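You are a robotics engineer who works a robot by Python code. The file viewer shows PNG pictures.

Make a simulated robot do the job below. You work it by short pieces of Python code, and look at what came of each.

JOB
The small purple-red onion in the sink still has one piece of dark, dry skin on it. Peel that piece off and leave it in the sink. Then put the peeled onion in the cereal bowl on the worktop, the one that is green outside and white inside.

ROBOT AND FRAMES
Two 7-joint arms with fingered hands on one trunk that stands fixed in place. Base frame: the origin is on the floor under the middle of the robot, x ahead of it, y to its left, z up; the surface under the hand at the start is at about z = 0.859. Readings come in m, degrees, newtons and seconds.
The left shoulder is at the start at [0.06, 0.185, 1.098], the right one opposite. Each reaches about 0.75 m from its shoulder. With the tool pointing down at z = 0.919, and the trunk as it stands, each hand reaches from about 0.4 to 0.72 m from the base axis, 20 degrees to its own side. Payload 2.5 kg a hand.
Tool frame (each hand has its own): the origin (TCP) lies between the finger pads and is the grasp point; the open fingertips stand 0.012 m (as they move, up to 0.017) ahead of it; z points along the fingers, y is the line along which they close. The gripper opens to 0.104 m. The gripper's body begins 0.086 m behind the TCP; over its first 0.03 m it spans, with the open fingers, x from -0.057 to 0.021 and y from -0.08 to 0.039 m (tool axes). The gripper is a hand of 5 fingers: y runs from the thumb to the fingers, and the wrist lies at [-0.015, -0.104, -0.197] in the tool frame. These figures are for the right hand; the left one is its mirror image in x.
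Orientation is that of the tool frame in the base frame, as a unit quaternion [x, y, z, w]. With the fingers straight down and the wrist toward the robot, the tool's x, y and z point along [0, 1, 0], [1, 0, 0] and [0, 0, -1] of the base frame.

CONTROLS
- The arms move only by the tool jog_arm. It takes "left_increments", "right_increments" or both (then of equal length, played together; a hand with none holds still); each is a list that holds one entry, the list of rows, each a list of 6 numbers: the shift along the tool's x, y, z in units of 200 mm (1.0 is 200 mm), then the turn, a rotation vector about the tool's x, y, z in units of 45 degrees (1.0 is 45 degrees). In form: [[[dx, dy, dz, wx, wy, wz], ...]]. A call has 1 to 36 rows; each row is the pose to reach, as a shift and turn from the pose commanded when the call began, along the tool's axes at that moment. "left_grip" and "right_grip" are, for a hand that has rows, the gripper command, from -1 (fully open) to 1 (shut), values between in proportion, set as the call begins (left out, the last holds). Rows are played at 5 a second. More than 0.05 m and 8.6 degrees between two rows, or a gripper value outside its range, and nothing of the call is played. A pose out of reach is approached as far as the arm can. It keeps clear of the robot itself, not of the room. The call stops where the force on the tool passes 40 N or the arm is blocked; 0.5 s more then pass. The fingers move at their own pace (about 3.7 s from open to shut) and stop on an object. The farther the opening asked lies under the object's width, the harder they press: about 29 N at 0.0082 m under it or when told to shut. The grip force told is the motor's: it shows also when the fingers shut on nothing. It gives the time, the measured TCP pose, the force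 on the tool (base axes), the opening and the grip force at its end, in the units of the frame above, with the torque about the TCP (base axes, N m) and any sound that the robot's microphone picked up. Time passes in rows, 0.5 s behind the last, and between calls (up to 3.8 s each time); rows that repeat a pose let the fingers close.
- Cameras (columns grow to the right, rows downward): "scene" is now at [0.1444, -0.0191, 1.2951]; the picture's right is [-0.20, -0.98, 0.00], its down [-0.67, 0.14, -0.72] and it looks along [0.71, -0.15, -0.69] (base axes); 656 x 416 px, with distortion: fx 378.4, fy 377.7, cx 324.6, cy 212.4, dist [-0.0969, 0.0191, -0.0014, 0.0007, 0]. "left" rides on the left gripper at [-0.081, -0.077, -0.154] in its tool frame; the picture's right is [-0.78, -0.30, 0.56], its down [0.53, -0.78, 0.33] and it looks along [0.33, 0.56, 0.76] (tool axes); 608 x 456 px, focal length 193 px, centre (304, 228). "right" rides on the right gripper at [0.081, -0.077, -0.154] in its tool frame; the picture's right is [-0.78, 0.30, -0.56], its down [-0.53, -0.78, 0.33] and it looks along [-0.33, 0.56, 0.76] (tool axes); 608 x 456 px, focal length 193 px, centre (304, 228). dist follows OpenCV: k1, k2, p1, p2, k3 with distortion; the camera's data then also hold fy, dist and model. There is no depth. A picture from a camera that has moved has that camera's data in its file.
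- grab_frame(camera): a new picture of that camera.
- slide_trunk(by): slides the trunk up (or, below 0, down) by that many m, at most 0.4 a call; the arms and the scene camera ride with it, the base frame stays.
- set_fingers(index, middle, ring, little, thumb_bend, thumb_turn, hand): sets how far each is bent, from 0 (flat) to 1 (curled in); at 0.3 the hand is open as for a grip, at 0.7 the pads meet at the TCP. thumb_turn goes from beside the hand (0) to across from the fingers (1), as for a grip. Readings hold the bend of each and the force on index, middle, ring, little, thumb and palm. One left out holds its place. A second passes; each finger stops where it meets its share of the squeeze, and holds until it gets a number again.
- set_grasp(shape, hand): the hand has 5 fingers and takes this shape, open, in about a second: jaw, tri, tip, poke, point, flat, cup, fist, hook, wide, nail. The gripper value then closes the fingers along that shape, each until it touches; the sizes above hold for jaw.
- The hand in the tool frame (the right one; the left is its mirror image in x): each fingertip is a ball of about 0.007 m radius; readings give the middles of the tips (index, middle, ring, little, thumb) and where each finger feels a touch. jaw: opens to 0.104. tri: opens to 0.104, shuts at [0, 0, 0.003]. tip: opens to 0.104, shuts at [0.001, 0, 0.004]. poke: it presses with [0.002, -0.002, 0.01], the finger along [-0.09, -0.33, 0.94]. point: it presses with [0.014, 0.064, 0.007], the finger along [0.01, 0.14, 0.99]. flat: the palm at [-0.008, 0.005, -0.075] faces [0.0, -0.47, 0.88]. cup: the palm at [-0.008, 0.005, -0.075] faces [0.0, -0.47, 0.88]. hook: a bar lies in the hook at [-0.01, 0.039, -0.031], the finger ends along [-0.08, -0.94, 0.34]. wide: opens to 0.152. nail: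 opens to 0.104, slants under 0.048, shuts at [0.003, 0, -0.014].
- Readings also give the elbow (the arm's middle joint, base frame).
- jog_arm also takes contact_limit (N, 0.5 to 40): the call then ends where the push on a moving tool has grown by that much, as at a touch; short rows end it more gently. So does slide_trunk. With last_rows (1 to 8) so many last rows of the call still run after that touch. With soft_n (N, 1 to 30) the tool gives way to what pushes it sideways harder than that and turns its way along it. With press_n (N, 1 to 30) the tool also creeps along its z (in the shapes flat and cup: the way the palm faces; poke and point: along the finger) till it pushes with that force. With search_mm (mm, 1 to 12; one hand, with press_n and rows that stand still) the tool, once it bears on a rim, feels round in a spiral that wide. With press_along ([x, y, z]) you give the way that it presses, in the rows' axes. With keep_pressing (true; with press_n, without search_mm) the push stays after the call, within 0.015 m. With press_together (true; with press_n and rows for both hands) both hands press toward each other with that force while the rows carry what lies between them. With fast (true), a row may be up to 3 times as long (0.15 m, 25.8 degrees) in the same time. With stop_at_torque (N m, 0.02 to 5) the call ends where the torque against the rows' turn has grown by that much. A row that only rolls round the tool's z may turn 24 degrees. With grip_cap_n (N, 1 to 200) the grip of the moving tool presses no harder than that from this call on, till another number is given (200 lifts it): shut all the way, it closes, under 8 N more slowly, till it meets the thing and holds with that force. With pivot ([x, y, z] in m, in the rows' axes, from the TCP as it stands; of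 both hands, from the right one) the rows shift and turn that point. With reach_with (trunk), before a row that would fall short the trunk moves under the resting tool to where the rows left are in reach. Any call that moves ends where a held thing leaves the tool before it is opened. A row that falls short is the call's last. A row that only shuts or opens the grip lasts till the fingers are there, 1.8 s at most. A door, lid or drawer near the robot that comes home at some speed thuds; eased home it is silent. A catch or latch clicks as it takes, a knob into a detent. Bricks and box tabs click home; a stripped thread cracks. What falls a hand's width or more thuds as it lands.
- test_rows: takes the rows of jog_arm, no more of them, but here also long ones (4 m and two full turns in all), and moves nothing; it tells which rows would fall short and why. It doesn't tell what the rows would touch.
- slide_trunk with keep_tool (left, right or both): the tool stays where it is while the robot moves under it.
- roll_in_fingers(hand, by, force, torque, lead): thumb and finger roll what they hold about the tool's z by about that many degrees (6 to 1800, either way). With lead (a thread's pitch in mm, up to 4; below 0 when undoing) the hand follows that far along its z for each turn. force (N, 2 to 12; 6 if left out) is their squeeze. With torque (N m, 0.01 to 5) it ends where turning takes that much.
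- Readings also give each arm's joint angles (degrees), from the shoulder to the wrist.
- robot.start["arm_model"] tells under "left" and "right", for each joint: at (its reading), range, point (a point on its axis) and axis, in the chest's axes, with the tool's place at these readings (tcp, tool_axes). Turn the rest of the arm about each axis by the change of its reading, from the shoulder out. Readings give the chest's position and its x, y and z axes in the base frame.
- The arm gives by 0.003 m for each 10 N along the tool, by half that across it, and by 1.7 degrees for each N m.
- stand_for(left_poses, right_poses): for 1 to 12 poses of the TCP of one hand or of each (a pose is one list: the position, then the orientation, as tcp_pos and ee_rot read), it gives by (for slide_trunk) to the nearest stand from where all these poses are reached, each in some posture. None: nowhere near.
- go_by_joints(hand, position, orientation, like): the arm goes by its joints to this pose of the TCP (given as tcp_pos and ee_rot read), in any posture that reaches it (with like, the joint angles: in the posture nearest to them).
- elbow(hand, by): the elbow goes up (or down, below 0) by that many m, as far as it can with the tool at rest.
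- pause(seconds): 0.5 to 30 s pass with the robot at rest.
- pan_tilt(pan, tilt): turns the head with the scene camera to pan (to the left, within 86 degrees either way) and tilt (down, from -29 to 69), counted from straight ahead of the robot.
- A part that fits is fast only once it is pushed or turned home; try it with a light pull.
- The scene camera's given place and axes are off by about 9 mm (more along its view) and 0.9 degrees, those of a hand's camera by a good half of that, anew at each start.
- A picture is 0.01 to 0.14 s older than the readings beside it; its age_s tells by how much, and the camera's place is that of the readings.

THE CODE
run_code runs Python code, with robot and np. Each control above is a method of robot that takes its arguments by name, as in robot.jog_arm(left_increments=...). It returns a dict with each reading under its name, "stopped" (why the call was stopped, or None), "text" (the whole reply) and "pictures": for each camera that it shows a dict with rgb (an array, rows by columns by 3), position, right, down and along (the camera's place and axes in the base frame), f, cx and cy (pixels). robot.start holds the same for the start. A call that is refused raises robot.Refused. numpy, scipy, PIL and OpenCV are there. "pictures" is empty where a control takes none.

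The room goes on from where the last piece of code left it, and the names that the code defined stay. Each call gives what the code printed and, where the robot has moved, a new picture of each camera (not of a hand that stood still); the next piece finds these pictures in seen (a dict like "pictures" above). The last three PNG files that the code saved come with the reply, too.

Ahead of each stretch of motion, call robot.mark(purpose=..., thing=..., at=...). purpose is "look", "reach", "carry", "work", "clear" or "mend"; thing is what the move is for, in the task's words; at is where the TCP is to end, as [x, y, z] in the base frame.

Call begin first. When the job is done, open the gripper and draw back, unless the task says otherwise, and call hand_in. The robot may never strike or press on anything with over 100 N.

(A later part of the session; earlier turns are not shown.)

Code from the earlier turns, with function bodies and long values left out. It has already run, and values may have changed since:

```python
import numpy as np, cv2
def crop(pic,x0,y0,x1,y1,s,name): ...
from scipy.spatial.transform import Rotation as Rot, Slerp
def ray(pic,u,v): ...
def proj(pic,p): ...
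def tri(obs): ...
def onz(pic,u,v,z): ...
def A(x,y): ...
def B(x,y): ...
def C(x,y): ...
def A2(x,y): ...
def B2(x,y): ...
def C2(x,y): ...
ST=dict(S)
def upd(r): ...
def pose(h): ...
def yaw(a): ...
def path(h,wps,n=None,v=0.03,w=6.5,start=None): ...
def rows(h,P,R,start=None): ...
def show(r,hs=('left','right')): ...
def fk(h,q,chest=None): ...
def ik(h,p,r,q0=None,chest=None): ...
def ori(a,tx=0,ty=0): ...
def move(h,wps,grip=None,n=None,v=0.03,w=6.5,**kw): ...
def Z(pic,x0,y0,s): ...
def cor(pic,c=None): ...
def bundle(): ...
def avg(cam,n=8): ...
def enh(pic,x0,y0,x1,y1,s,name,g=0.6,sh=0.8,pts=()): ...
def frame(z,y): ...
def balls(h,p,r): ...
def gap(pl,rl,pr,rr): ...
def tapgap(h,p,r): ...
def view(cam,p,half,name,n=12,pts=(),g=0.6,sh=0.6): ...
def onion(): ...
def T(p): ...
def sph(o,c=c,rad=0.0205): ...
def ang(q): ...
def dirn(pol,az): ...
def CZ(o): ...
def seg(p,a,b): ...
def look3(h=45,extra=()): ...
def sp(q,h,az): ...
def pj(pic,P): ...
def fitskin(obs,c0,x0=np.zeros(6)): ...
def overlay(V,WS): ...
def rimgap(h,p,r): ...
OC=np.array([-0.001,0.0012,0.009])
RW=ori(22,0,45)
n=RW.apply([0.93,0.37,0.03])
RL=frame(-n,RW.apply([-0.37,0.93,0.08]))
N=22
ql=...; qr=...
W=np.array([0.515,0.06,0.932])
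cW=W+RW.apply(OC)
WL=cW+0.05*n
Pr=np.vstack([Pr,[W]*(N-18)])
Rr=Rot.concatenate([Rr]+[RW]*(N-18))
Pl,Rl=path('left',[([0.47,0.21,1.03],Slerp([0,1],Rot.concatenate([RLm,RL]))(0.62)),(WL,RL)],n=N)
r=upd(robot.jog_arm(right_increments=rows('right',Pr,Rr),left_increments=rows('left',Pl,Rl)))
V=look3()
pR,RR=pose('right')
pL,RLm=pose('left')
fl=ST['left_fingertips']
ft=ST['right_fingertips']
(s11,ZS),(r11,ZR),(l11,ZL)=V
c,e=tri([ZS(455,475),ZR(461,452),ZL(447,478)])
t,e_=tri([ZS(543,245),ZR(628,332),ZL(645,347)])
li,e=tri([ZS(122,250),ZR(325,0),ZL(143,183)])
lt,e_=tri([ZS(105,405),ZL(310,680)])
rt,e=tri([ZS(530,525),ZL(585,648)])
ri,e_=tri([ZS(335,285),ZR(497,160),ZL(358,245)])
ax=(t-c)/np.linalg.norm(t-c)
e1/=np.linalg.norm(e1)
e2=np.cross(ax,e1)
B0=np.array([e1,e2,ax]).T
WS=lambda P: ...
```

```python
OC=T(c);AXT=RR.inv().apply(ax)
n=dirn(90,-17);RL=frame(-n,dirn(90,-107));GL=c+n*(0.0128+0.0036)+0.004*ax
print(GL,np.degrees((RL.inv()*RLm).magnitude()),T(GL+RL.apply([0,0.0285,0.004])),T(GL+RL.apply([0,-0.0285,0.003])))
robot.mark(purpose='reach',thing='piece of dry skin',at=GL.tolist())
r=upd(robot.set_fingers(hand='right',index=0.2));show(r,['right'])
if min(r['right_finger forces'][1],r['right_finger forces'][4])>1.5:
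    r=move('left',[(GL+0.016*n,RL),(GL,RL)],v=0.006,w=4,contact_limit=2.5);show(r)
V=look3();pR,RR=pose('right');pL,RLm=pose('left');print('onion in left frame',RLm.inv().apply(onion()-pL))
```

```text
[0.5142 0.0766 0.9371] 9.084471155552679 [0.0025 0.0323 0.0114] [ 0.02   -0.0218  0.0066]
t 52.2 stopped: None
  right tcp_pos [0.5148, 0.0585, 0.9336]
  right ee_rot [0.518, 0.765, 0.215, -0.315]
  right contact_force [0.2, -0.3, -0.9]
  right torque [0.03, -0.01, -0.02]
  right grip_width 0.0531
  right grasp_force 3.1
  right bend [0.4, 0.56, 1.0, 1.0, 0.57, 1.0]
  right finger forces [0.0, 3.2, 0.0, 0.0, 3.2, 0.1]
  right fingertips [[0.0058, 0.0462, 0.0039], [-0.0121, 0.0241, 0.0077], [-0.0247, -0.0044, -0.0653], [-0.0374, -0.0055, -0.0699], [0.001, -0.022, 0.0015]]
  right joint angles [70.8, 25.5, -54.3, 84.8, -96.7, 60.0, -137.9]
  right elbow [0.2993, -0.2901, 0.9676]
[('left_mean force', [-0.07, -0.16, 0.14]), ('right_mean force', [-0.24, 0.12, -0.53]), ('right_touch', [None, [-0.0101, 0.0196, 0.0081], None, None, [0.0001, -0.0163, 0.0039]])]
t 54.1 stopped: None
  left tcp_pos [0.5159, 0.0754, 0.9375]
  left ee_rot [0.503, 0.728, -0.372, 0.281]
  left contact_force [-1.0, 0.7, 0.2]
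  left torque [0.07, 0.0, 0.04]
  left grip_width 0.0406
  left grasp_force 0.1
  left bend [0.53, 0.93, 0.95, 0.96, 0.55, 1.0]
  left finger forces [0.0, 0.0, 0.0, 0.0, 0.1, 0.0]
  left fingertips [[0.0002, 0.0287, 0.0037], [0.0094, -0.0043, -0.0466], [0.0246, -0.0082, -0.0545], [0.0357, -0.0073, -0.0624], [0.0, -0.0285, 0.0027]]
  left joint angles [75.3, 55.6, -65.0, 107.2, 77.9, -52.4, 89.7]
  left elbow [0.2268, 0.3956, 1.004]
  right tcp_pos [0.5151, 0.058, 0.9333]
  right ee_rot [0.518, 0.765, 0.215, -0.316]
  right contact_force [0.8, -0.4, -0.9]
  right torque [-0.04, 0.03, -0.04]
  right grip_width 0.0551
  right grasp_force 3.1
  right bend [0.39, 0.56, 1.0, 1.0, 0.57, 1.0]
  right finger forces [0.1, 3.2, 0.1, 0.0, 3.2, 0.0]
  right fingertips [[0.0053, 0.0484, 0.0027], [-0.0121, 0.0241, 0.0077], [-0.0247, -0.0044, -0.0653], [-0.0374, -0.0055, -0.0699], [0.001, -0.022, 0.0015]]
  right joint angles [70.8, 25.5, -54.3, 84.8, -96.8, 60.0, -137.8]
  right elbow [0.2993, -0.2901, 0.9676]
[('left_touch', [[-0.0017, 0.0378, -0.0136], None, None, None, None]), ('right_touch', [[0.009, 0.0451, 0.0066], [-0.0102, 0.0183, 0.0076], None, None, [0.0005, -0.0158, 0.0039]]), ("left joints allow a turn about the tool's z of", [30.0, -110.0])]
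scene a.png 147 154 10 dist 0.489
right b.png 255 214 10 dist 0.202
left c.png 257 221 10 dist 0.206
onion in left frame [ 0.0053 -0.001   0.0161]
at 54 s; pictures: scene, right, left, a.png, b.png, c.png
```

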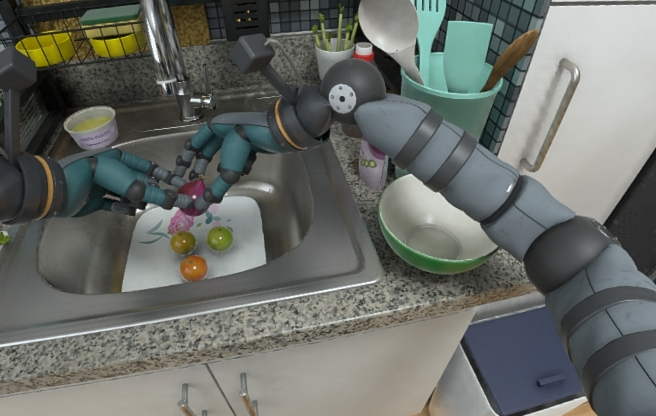

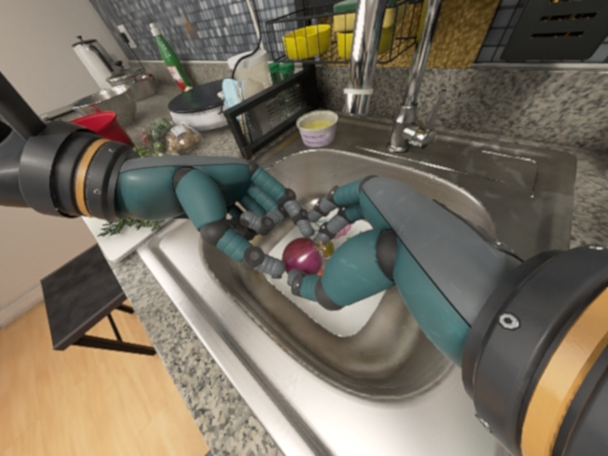

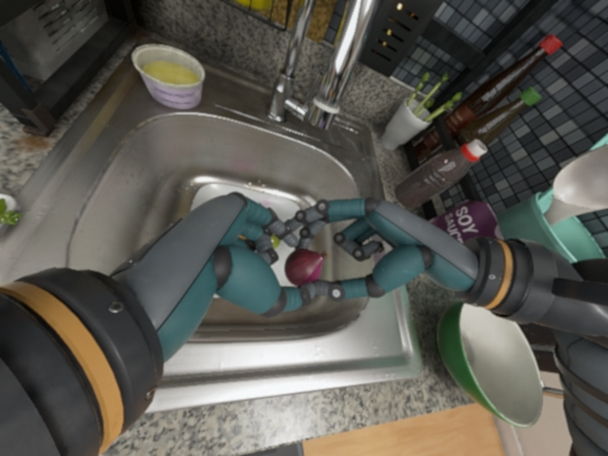

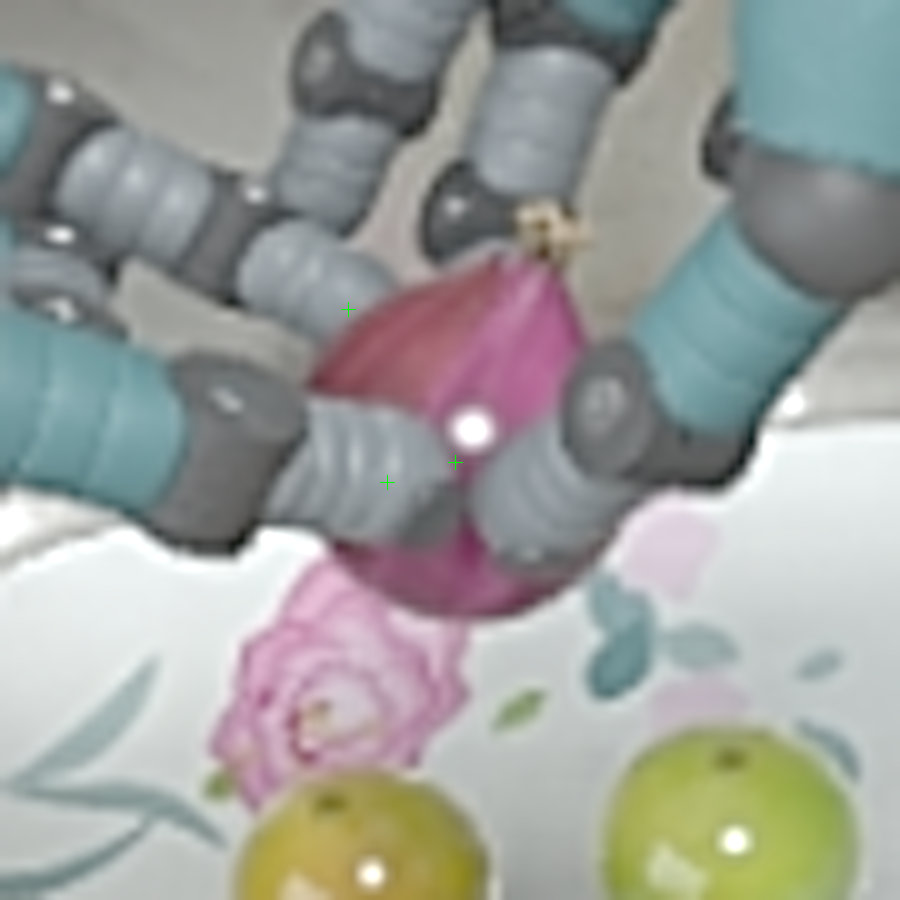

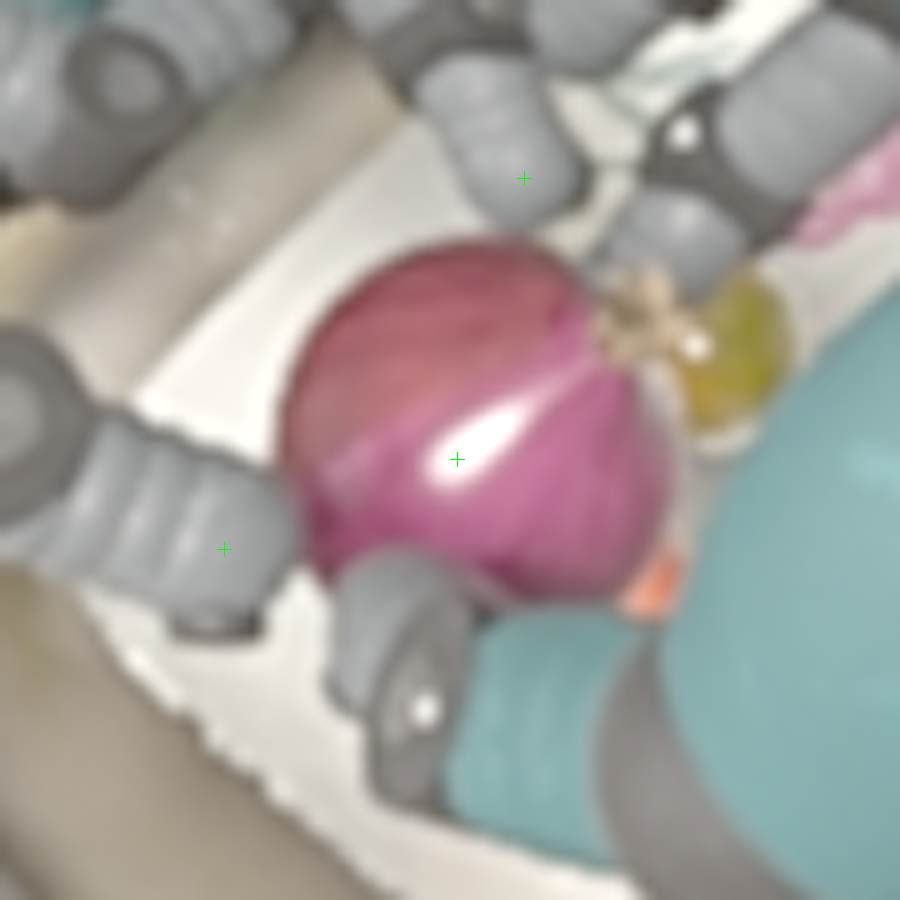

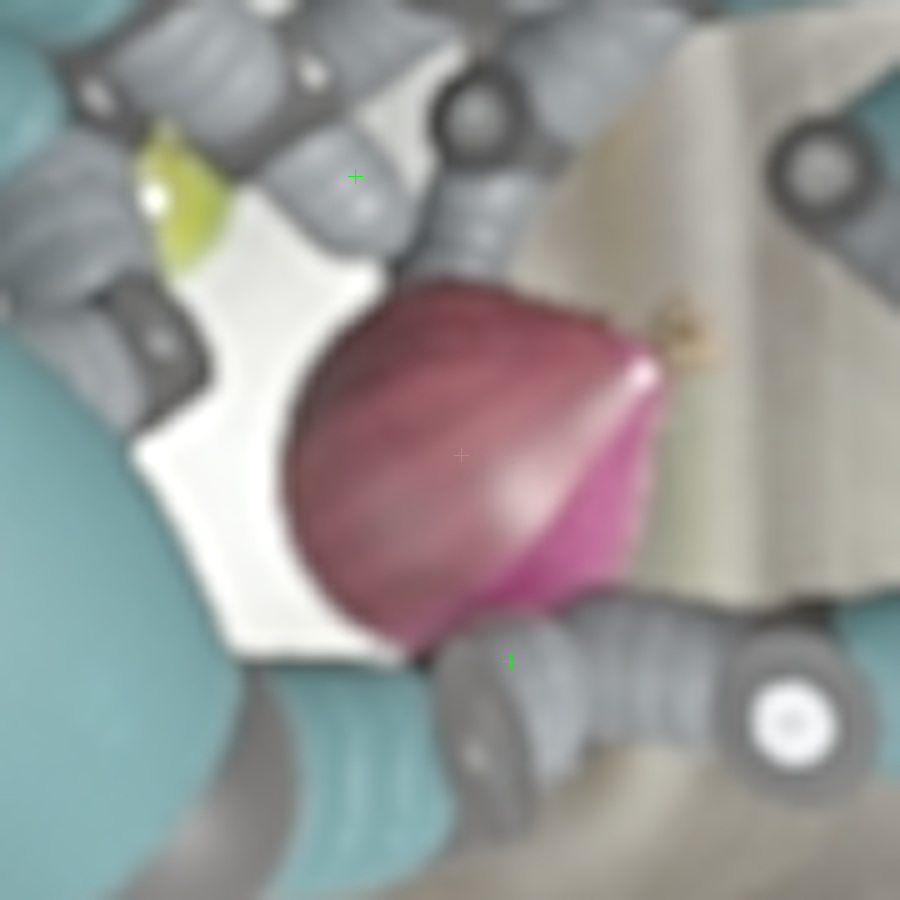

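```python
(s12,ZS),(r12,ZR),(l12,ZL)=V
c,e=tri([ZS(459,461),ZR(473,440),ZL(466,478)]);t,e_=tri([ZS(552,230),ZR(645,320),ZL(685,333)]);print(c,T(c),e,T(t),e_,RLm.inv().apply(c-pL))
li,e=tri([ZR(522,172),ZL(352,203)]);lt,e_=tri([ZS(398,478),ZR(238,540),ZL(510,690)]);print(RLm.inv().apply(li-c),e,RLm.inv().apply(lt-c),e_)
r=upd(robot.set_fingers(hand='right',index=0.15));show(r)
```

```text
[0.5135 0.0641 0.9252] [-0.0013  0.0008  0.0102] [[-0.0, -0.2], [-1.4, 2.1], [0.2, -2.1]] [ 0.0019  0.005  -0.0197] [[-0.3, 0.8], [-1.2, 1.3], [1.2, -2.1]] [ 0.0046 -0.0015  0.0162]
[-0.0043  0.0285 -0.013 ] [[-0.9, 1.3], [0.4, -1.5]] [-0.005  -0.0276 -0.0131] [[-0.5, 0.5], [-1.2, 1.7], [0.9, -2.3]]
t 55.0 stopped: None
  left tcp_pos [0.5158, 0.0749, 0.9373]
  left ee_rot [0.503, 0.727, -0.373, 0.28]
  left contact_force [0.1, 0.0, -0.6]
  left torque [0.0, 0.01, 0.03]
  left grip_width 0.0407
  left grasp_force 0.0
  left bend [0.53, 0.93, 0.95, 0.96, 0.55, 1.0]
  left finger forces [0.1, 0.0, 0.0, 0.0, 0.1, 0.1]
  left fingertips [[0.0002, 0.0287, 0.0037], [0.0094, -0.0043, -0.0466], [0.0246, -0.0082, -0.0545], [0.0357, -0.0073, -0.0624], [0.0, -0.0285, 0.0027]]
  left joint angles [75.3, 55.5, -65.0, 107.2, 77.9, -52.4, 89.6]
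  left elbow [0.2239, 0.3965, 1.0022]
  right tcp_pos [0.5149, 0.0583, 0.9331]
  right ee_rot [0.518, 0.765, 0.216, -0.316]
  right contact_force [0.1, 0.5, -0.7]
  right torque [0.01, 0.01, -0.01]
  right grip_width 0.0678
  right grasp_force 2.9
  right bend [0.31, 0.56, 1.0, 1.0, 0.57, 1.0]
  right finger forces [0.1, 3.2, 0.1, 0.1, 3.2, 0.0]
  right fingertips [[0.0066, 0.0602, 0.0008], [-0.0121, 0.0241, 0.0077], [-0.0247, -0.0044, -0.0653], [-0.0374, -0.0055, -0.0699], [0.001, -0.022, 0.0015]]
  right joint angles [70.7, 25.5, -54.3, 84.8, -96.7, 60.0, -138.0]
  right elbow [0.3007, -0.2889, 0.9673]
[('left_mean force', [-0.1, 0.49, 0.35]), ('right_mean force', [0.15, -0.61, -0.9]), ('right_touch', [None, [-0.0101, 0.019, 0.008], None, None, [0.0003, -0.0153, 0.0046]])]
at 55 s; pictures: scene, right
```

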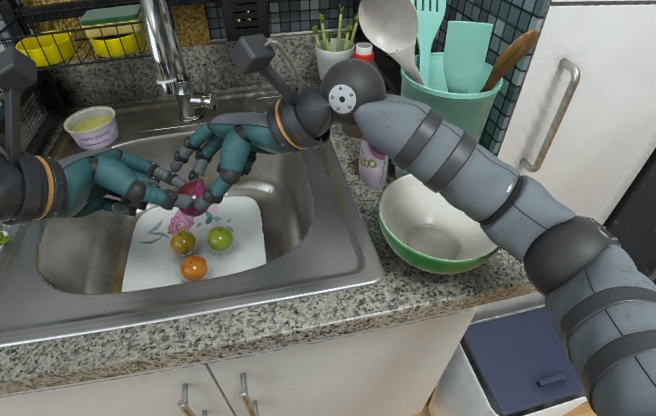

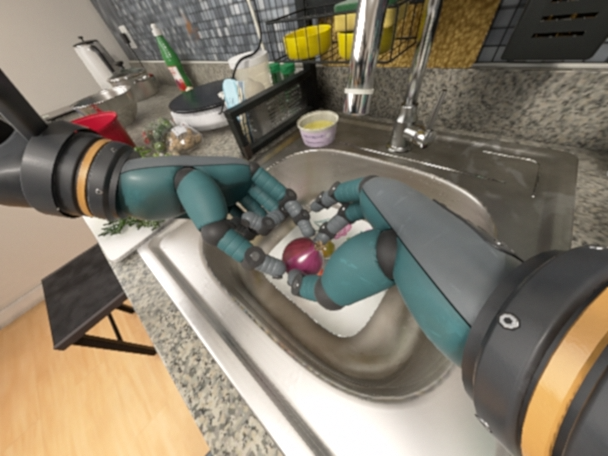

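```python
OC=T(c)
r=upd(robot.jog_arm(left_increments=[[[0,0,0,0,0,0]]*5],left_grip=1,grip_cap_n=3));show(r)
V=look3();pR,RR=pose('right');pL,RLm=pose('left');c=onion();print('onion in left frame',RLm.inv().apply(c-pL))
for x in r.get('left_touch') or []:
    if x is not None:print('touch',ang(pL+RLm.apply(x)-c))
```

```text
t 56.8 stopped: None
  left tcp_pos [0.5161, 0.0754, 0.9376]
  left ee_rot [0.503, 0.727, -0.373, 0.28]
  left contact_force [1.2, 0.7, 0.1]
  left torque [0.01, -0.01, 0.01]
  left grip_width 0.0287
  left grasp_force 2.6
  left bend [0.6, 0.97, 0.99, 0.99, 0.59, 1.0]
  left finger forces [2.6, 0.0, 0.0, 0.1, 1.7, 0.0]
  left fingertips [[-0.0014, 0.0207, 0.0036], [0.0093, -0.0042, -0.0536], [0.0248, -0.0063, -0.0607], [0.0371, -0.0068, -0.0658], [0.0001, -0.0213, 0.0029]]
  left joint angles [75.3, 55.5, -65.0, 107.1, 78.0, -52.4, 89.6]
  left elbow [0.2233, 0.4001, 1.0045]
  right tcp_pos [0.5156, 0.0583, 0.9329]
  right ee_rot [0.517, 0.766, 0.214, -0.316]
  right contact_force [-1.6, -1.0, -0.9]
  right torque [0.0, -0.01, 0.03]
  right grip_width 0.0706
  right grasp_force 3.1
  right bend [0.29, 0.56, 1.0, 1.0, 0.57, 1.0]
  right finger forces [0.0, 2.5, 0.1, 0.0, 3.8, 0.1]
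  right fingertips [[0.0069, 0.0628, 0.0001], [-0.0121, 0.0241, 0.0077], [-0.0247, -0.0044, -0.0653], [-0.0374, -0.0055, -0.0699], [0.001, -0.022, 0.0015]]
  right joint angles [70.7, 25.6, -54.3, 84.8, -96.7, 60.0, -138.0]
  right elbow [0.3007, -0.2889, 0.9673]
[('left_mean force', [0.48, 0.52, 0.24]), ('left_touch', [[0.0005, 0.0163, 0.0069], None, None, None, [0.0006, -0.016, 0.0076]]), ('right_mean force', [-0.82, -0.55, -0.66]), ('right_touch', [None, [-0.0102, 0.019, 0.0081], None, None, [-0.0001, -0.0175, 0.0037]]), ("left joints allow a turn about the tool's z of", [30.0, -110.0])]
scene a.png 147 154 10 dist 0.489
right b.png 256 213 10 dist 0.2
left c.png 257 221 10 dist 0.206
onion in left frame [ 0.005  -0.001   0.0163]
touch (77, -79, np.float64(0.0202))
touch (76, 43, np.float64(0.0179))
at 57 s; pictures: scene, left, a.png, b.png, c.png
```

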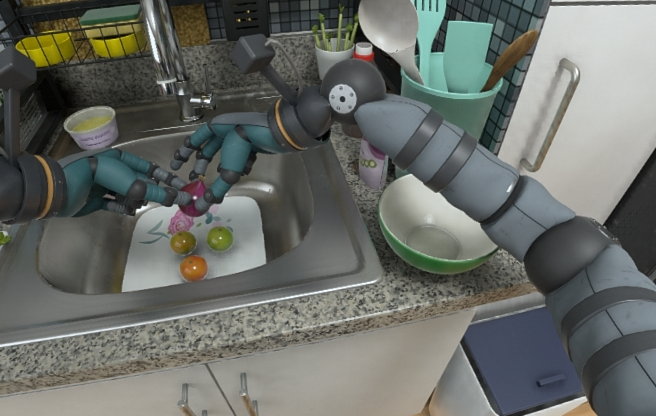

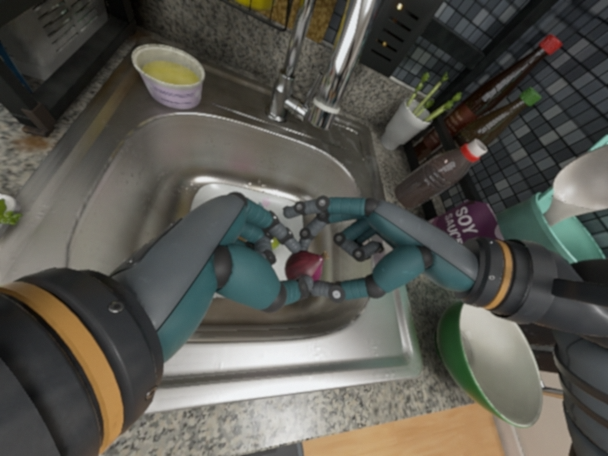

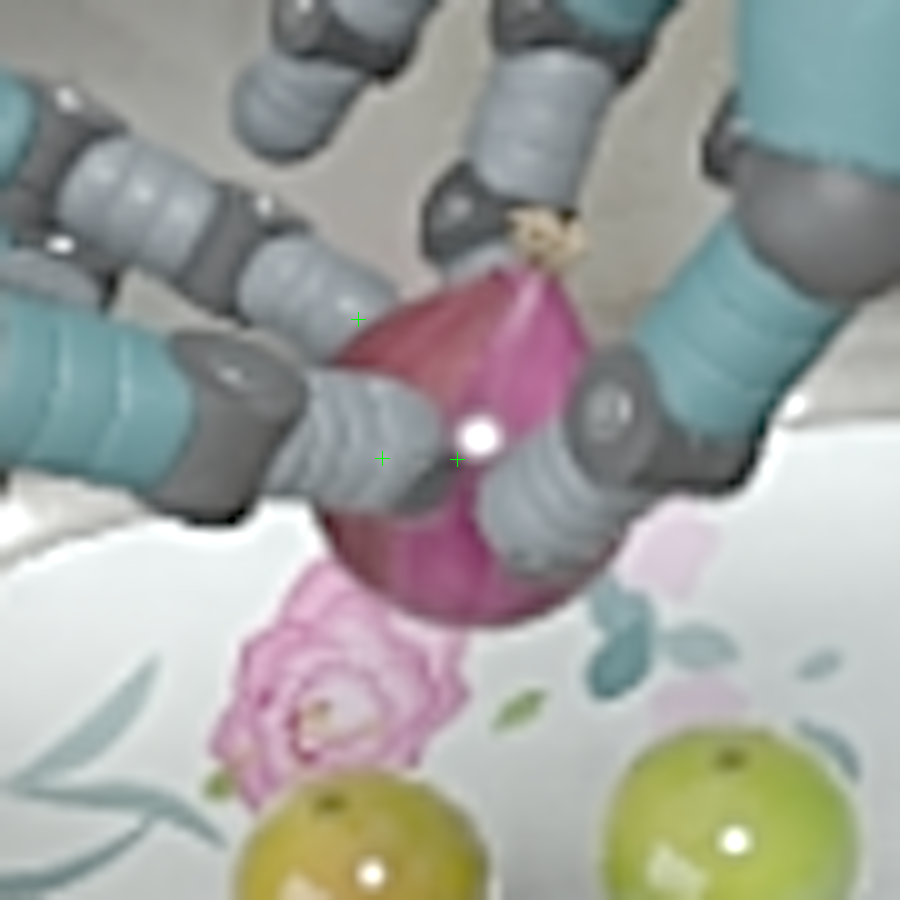

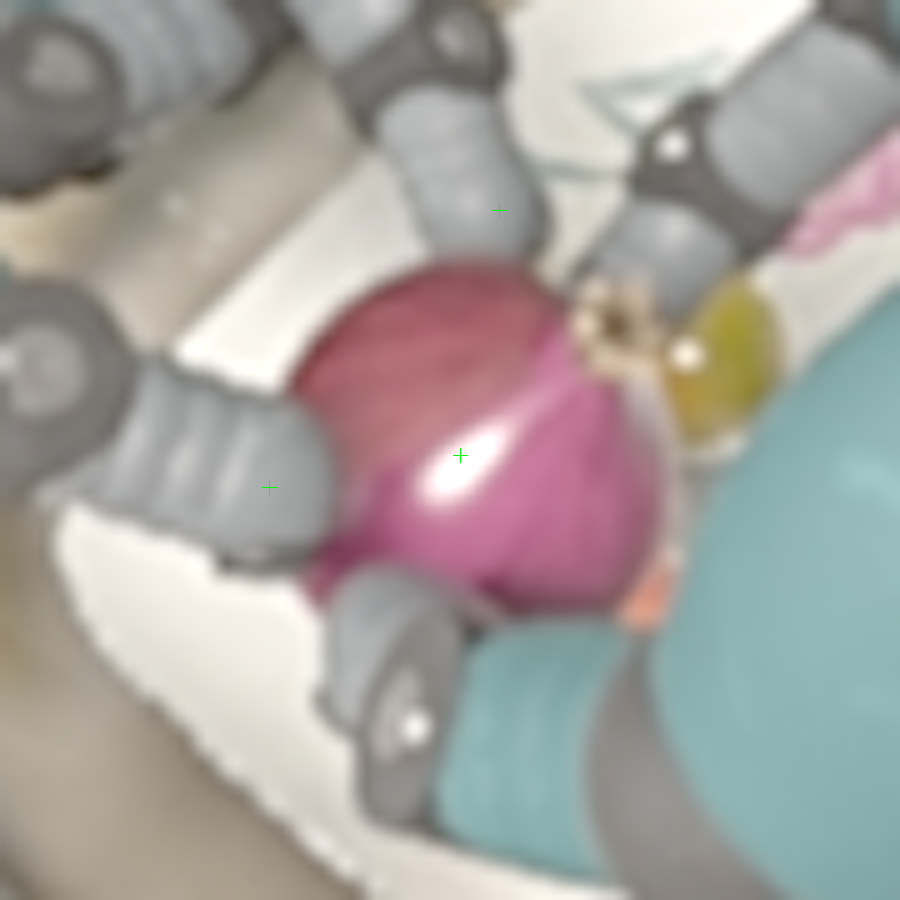

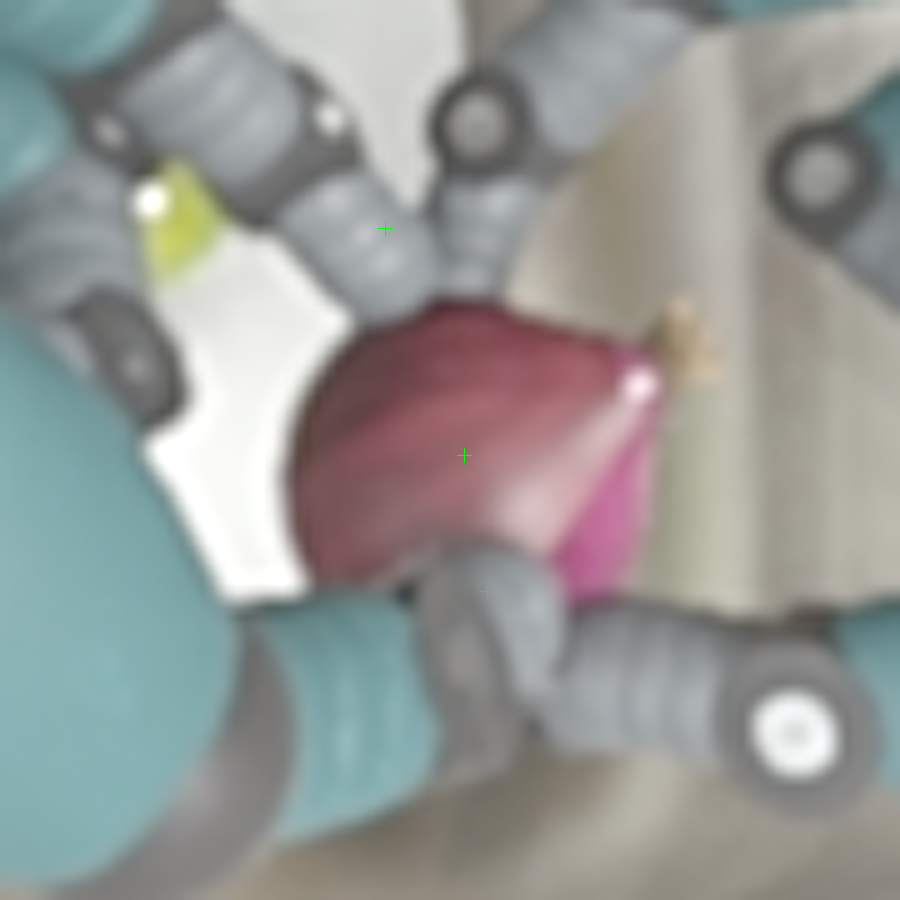

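```python
dv=ax*0.009+RLm.apply([0,0.0008,0])
robot.mark(purpose='work',thing='piece of dry skin',at=(pL+dv).tolist())
ss=[0.07,0.2,0.37,0.55,0.73,0.89,1]
r=upd(robot.jog_arm(left_increments=[[list(RLm.inv().apply(dv*s)/0.2)+[0,0,0] for s in ss]]));show(r)
V=look3();pR,RR=pose('right');pL,RLm=pose('left');c=onion();print('onion in left frame',RLm.inv().apply(c-pL))
```

```text
t 58.6 stopped: None
  left tcp_pos [0.5197, 0.0727, 0.9457]
  left ee_rot [0.503, 0.727, -0.373, 0.28]
  left contact_force [1.3, 1.0, -0.1]
  left torque [0.0, 0.03, 0.05]
  left grip_width 0.0239
  left grasp_force 3.3
  left bend [0.64, 0.97, 0.99, 0.99, 0.6, 1.0]
  left finger forces [0.9, 0.1, 0.1, 0.0, 0.5, 0.0]
  left fingertips [[-0.0007, 0.0146, 0.0027], [0.0093, -0.0042, -0.0536], [0.0248, -0.0063, -0.0607], [0.0371, -0.0068, -0.0658], [0.0002, -0.0184, 0.0017]]
  left joint angles [76.4, 54.1, -64.8, 106.0, 78.1, -53.5, 89.8]
  left elbow [0.2282, 0.3966, 1.0052]
  right tcp_pos [0.5156, 0.0585, 0.933]
  right ee_rot [0.517, 0.766, 0.214, -0.316]
  right contact_force [-0.3, -0.7, -0.3]
  right torque [0.0, -0.01, -0.01]
  right grip_width 0.0706
  right grasp_force 2.7
  right bend [0.29, 0.56, 1.0, 1.0, 0.57, 1.0]
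  right finger forces [0.1, 2.8, 0.0, 0.0, 3.2, 0.0]
  right fingertips [[0.0069, 0.0628, 0.0001], [-0.0121, 0.0241, 0.0077], [-0.0247, -0.0044, -0.0653], [-0.0374, -0.0055, -0.0699], [0.001, -0.022, 0.0015]]
  right joint angles [70.7, 25.5, -54.3, 84.8, -96.7, 60.0, -138.0]
  right elbow [0.3007, -0.2889, 0.9673]
[('left_touch', [[0.0028, 0.012, 0.0065], None, None, None, [0.0031, -0.0145, 0.0067]]), ('right_touch', [None, [-0.0099, 0.0186, 0.0082], None, None, [0.0003, -0.0168, 0.0039]]), ("left joints allow a turn about the tool's z of", [130.0, -110.0])]
scene a.png 147 154 10 dist 0.489
right b.png 256 212 10 dist 0.2
left c.png 251 226 10 dist 0.21
onion in left frame [ 0.014  -0.0017  0.0183]
at 59 s; pictures: scene, left, a.png, b.png, c.png
```

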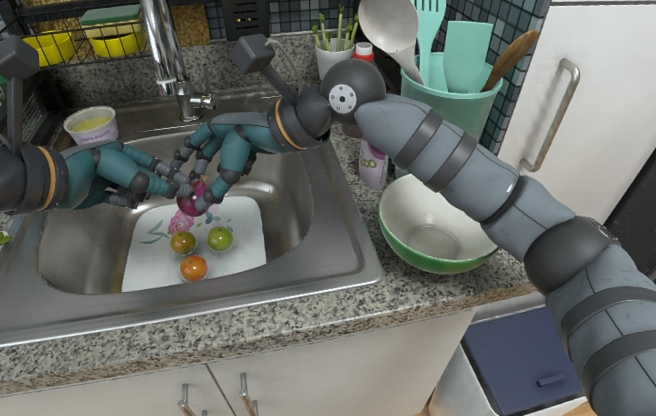

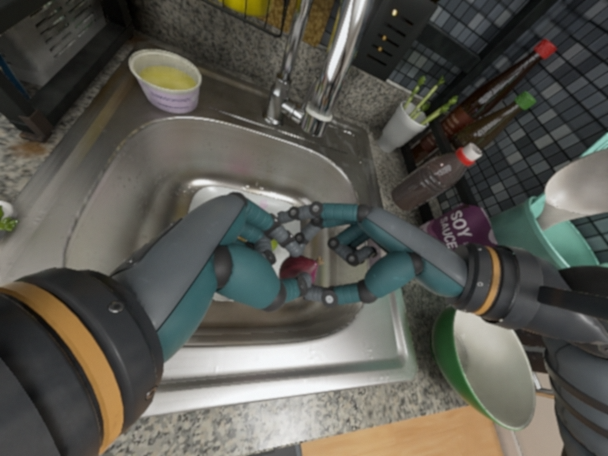

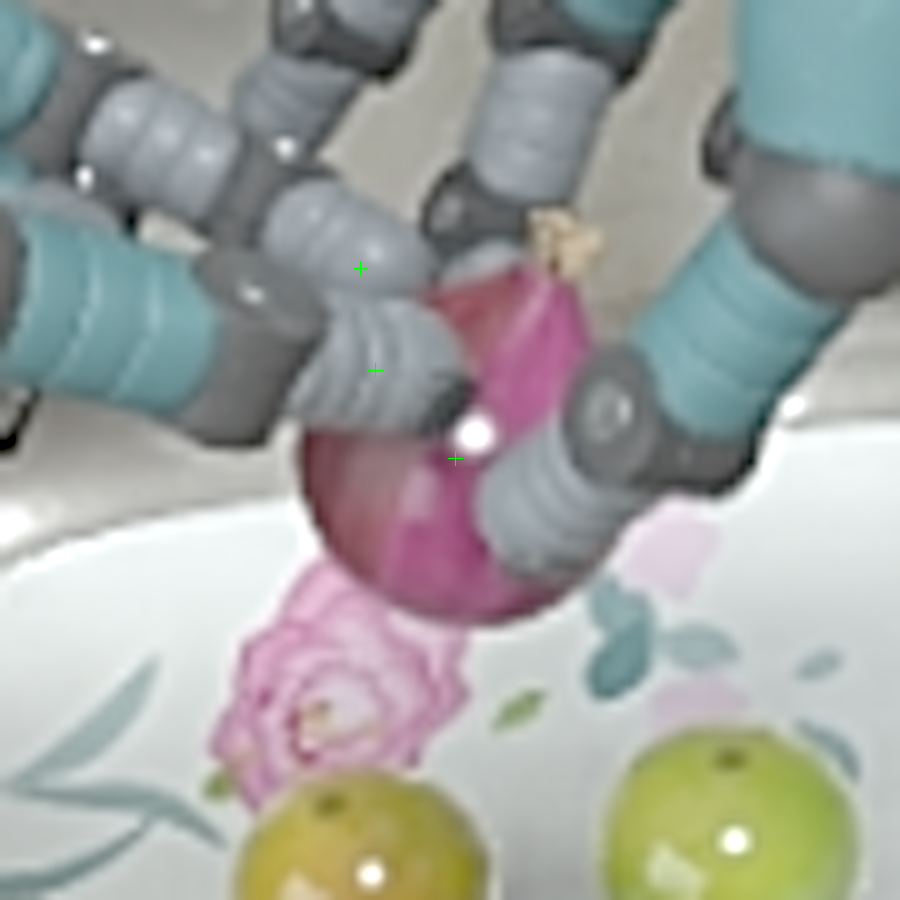

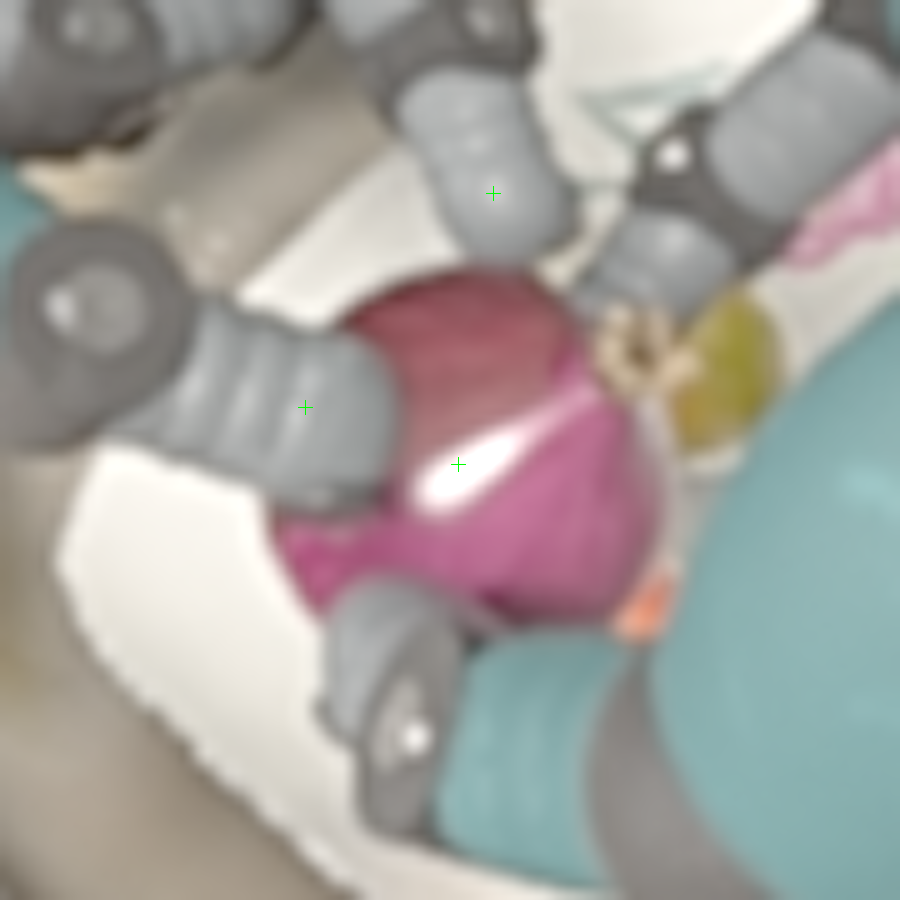

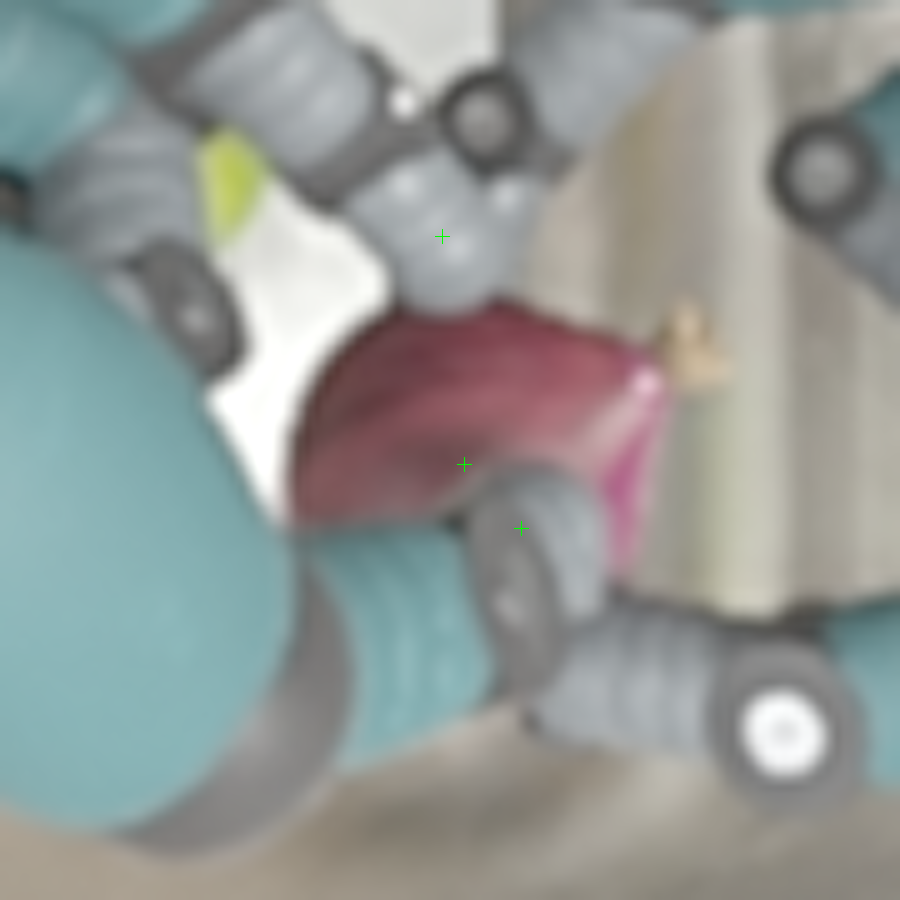

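```python
(s13,ZS),(r13,ZR),(l13,ZL)=V
c,e=tri([ZS(463,468),ZR(462,467),ZL(470,495)]);t,e_=tri([ZS(565,240),ZR(640,350),ZL(690,350)]);print(T(c),e,T(t),e_)
OC=T(c);ax=(t-c)/np.linalg.norm(t-c);e1=RR.apply([1,0,0]);e1-=ax*(e1@ax);e1/=np.linalg.norm(e1);e2=np.cross(ax,e1);print(RR.inv().apply(ax))
AZ=-16
RL=frame(-dirn(105,AZ),dirn(90,AZ-90))
def tipat(pol,rad,R=None):return c+rad*dirn(pol,AZ)-(R or RL).apply([0,0,0.003])
robot.mark(purpose='mend',thing='piece of dry skin',at=tipat(150,0.033).tolist())
Rm=Slerp([0,1],Rot.concatenate([RLm,RL]))
r=move('left',[(tipat(68,0.033),Rm(.2)),(tipat(98,0.036),Rm(.55)),(tipat(126,0.036),Rm(.85)),(tipat(150,0.033),RL)],grip=0.44,v=0.008);show(r)
V=look3();pR,RR=pose('right');pL,RLm=pose('left');print('onion in left frame',RLm.inv().apply(onion()-pL))
```

```text
[-0.0013 -0.0012  0.01  ] [[-0.2, -0.2], [-0.8, 1.5], [0.2, -1.3]] [ 0.0009  0.003  -0.0201] [[-0.7, 0.6], [-0.1, 0.6], [0.9, -0.9]]
[ 0.0723  0.1399 -0.9875]
t 61.3 stopped: None
  left tcp_pos [0.5, 0.0942, 0.914]
  left ee_rot [0.441, 0.706, -0.422, 0.359]
  left contact_force [0.3, 0.5, -0.1]
  left torque [-0.05, 0.02, -0.02]
  left grip_width 0.0295
  left grasp_force 0.0
  left bend [0.58, 0.93, 0.95, 0.96, 0.6, 1.0]
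  left finger forces [0.0, 0.0, 0.0, 0.0, 0.1, 0.0]
  left fingertips [[-0.0009, 0.0224, 0.0041], [0.0087, -0.0039, -0.0463], [0.0258, -0.0064, -0.0557], [0.0365, -0.0077, -0.0622], [0.0003, -0.0221, 0.0036]]
  left joint angles [61.9, 65.4, -63.2, 115.3, 70.9, -34.4, 99.6]
  left elbow [0.1794, 0.4213, 0.9855]
  right tcp_pos [0.5157, 0.0588, 0.9331]
  right ee_rot [0.517, 0.766, 0.214, -0.316]
  right contact_force [0.2, 0.3, -0.4]
  right torque [0.01, -0.01, 0.03]
  right grip_width 0.0701
  right grasp_force 3.0
  right bend [0.29, 0.56, 1.0, 1.0, 0.57, 1.0]
  right finger forces [0.1, 3.1, 0.1, 0.0, 3.2, 0.0]
  right fingertips [[0.0069, 0.0628, 0.0001], [-0.0121, 0.0241, 0.0077], [-0.0247, -0.0044, -0.0653], [-0.0374, -0.0055, -0.0699], [0.001, -0.022, 0.0015]]
  right joint angles [70.7, 25.5, -54.3, 84.7, -96.7, 60.0, -138.0]
  right elbow [0.3001, -0.2893, 0.967]
[('right_touch', [None, [-0.0104, 0.0193, 0.0083], None, None, [-0.0001, -0.0167, 0.0038]]), ("left joints allow a turn about the tool's z of", [20.0, -150.0])]
scene a.png 147 154 10 dist 0.488
right b.png 256 214 10 dist 0.199
left c.png 284 208 10 dist 0.203
onion in left frame [-0.0237  0.0006  0.0249]
at 61 s; pictures: scene, left, a.png, b.png, c.png
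```

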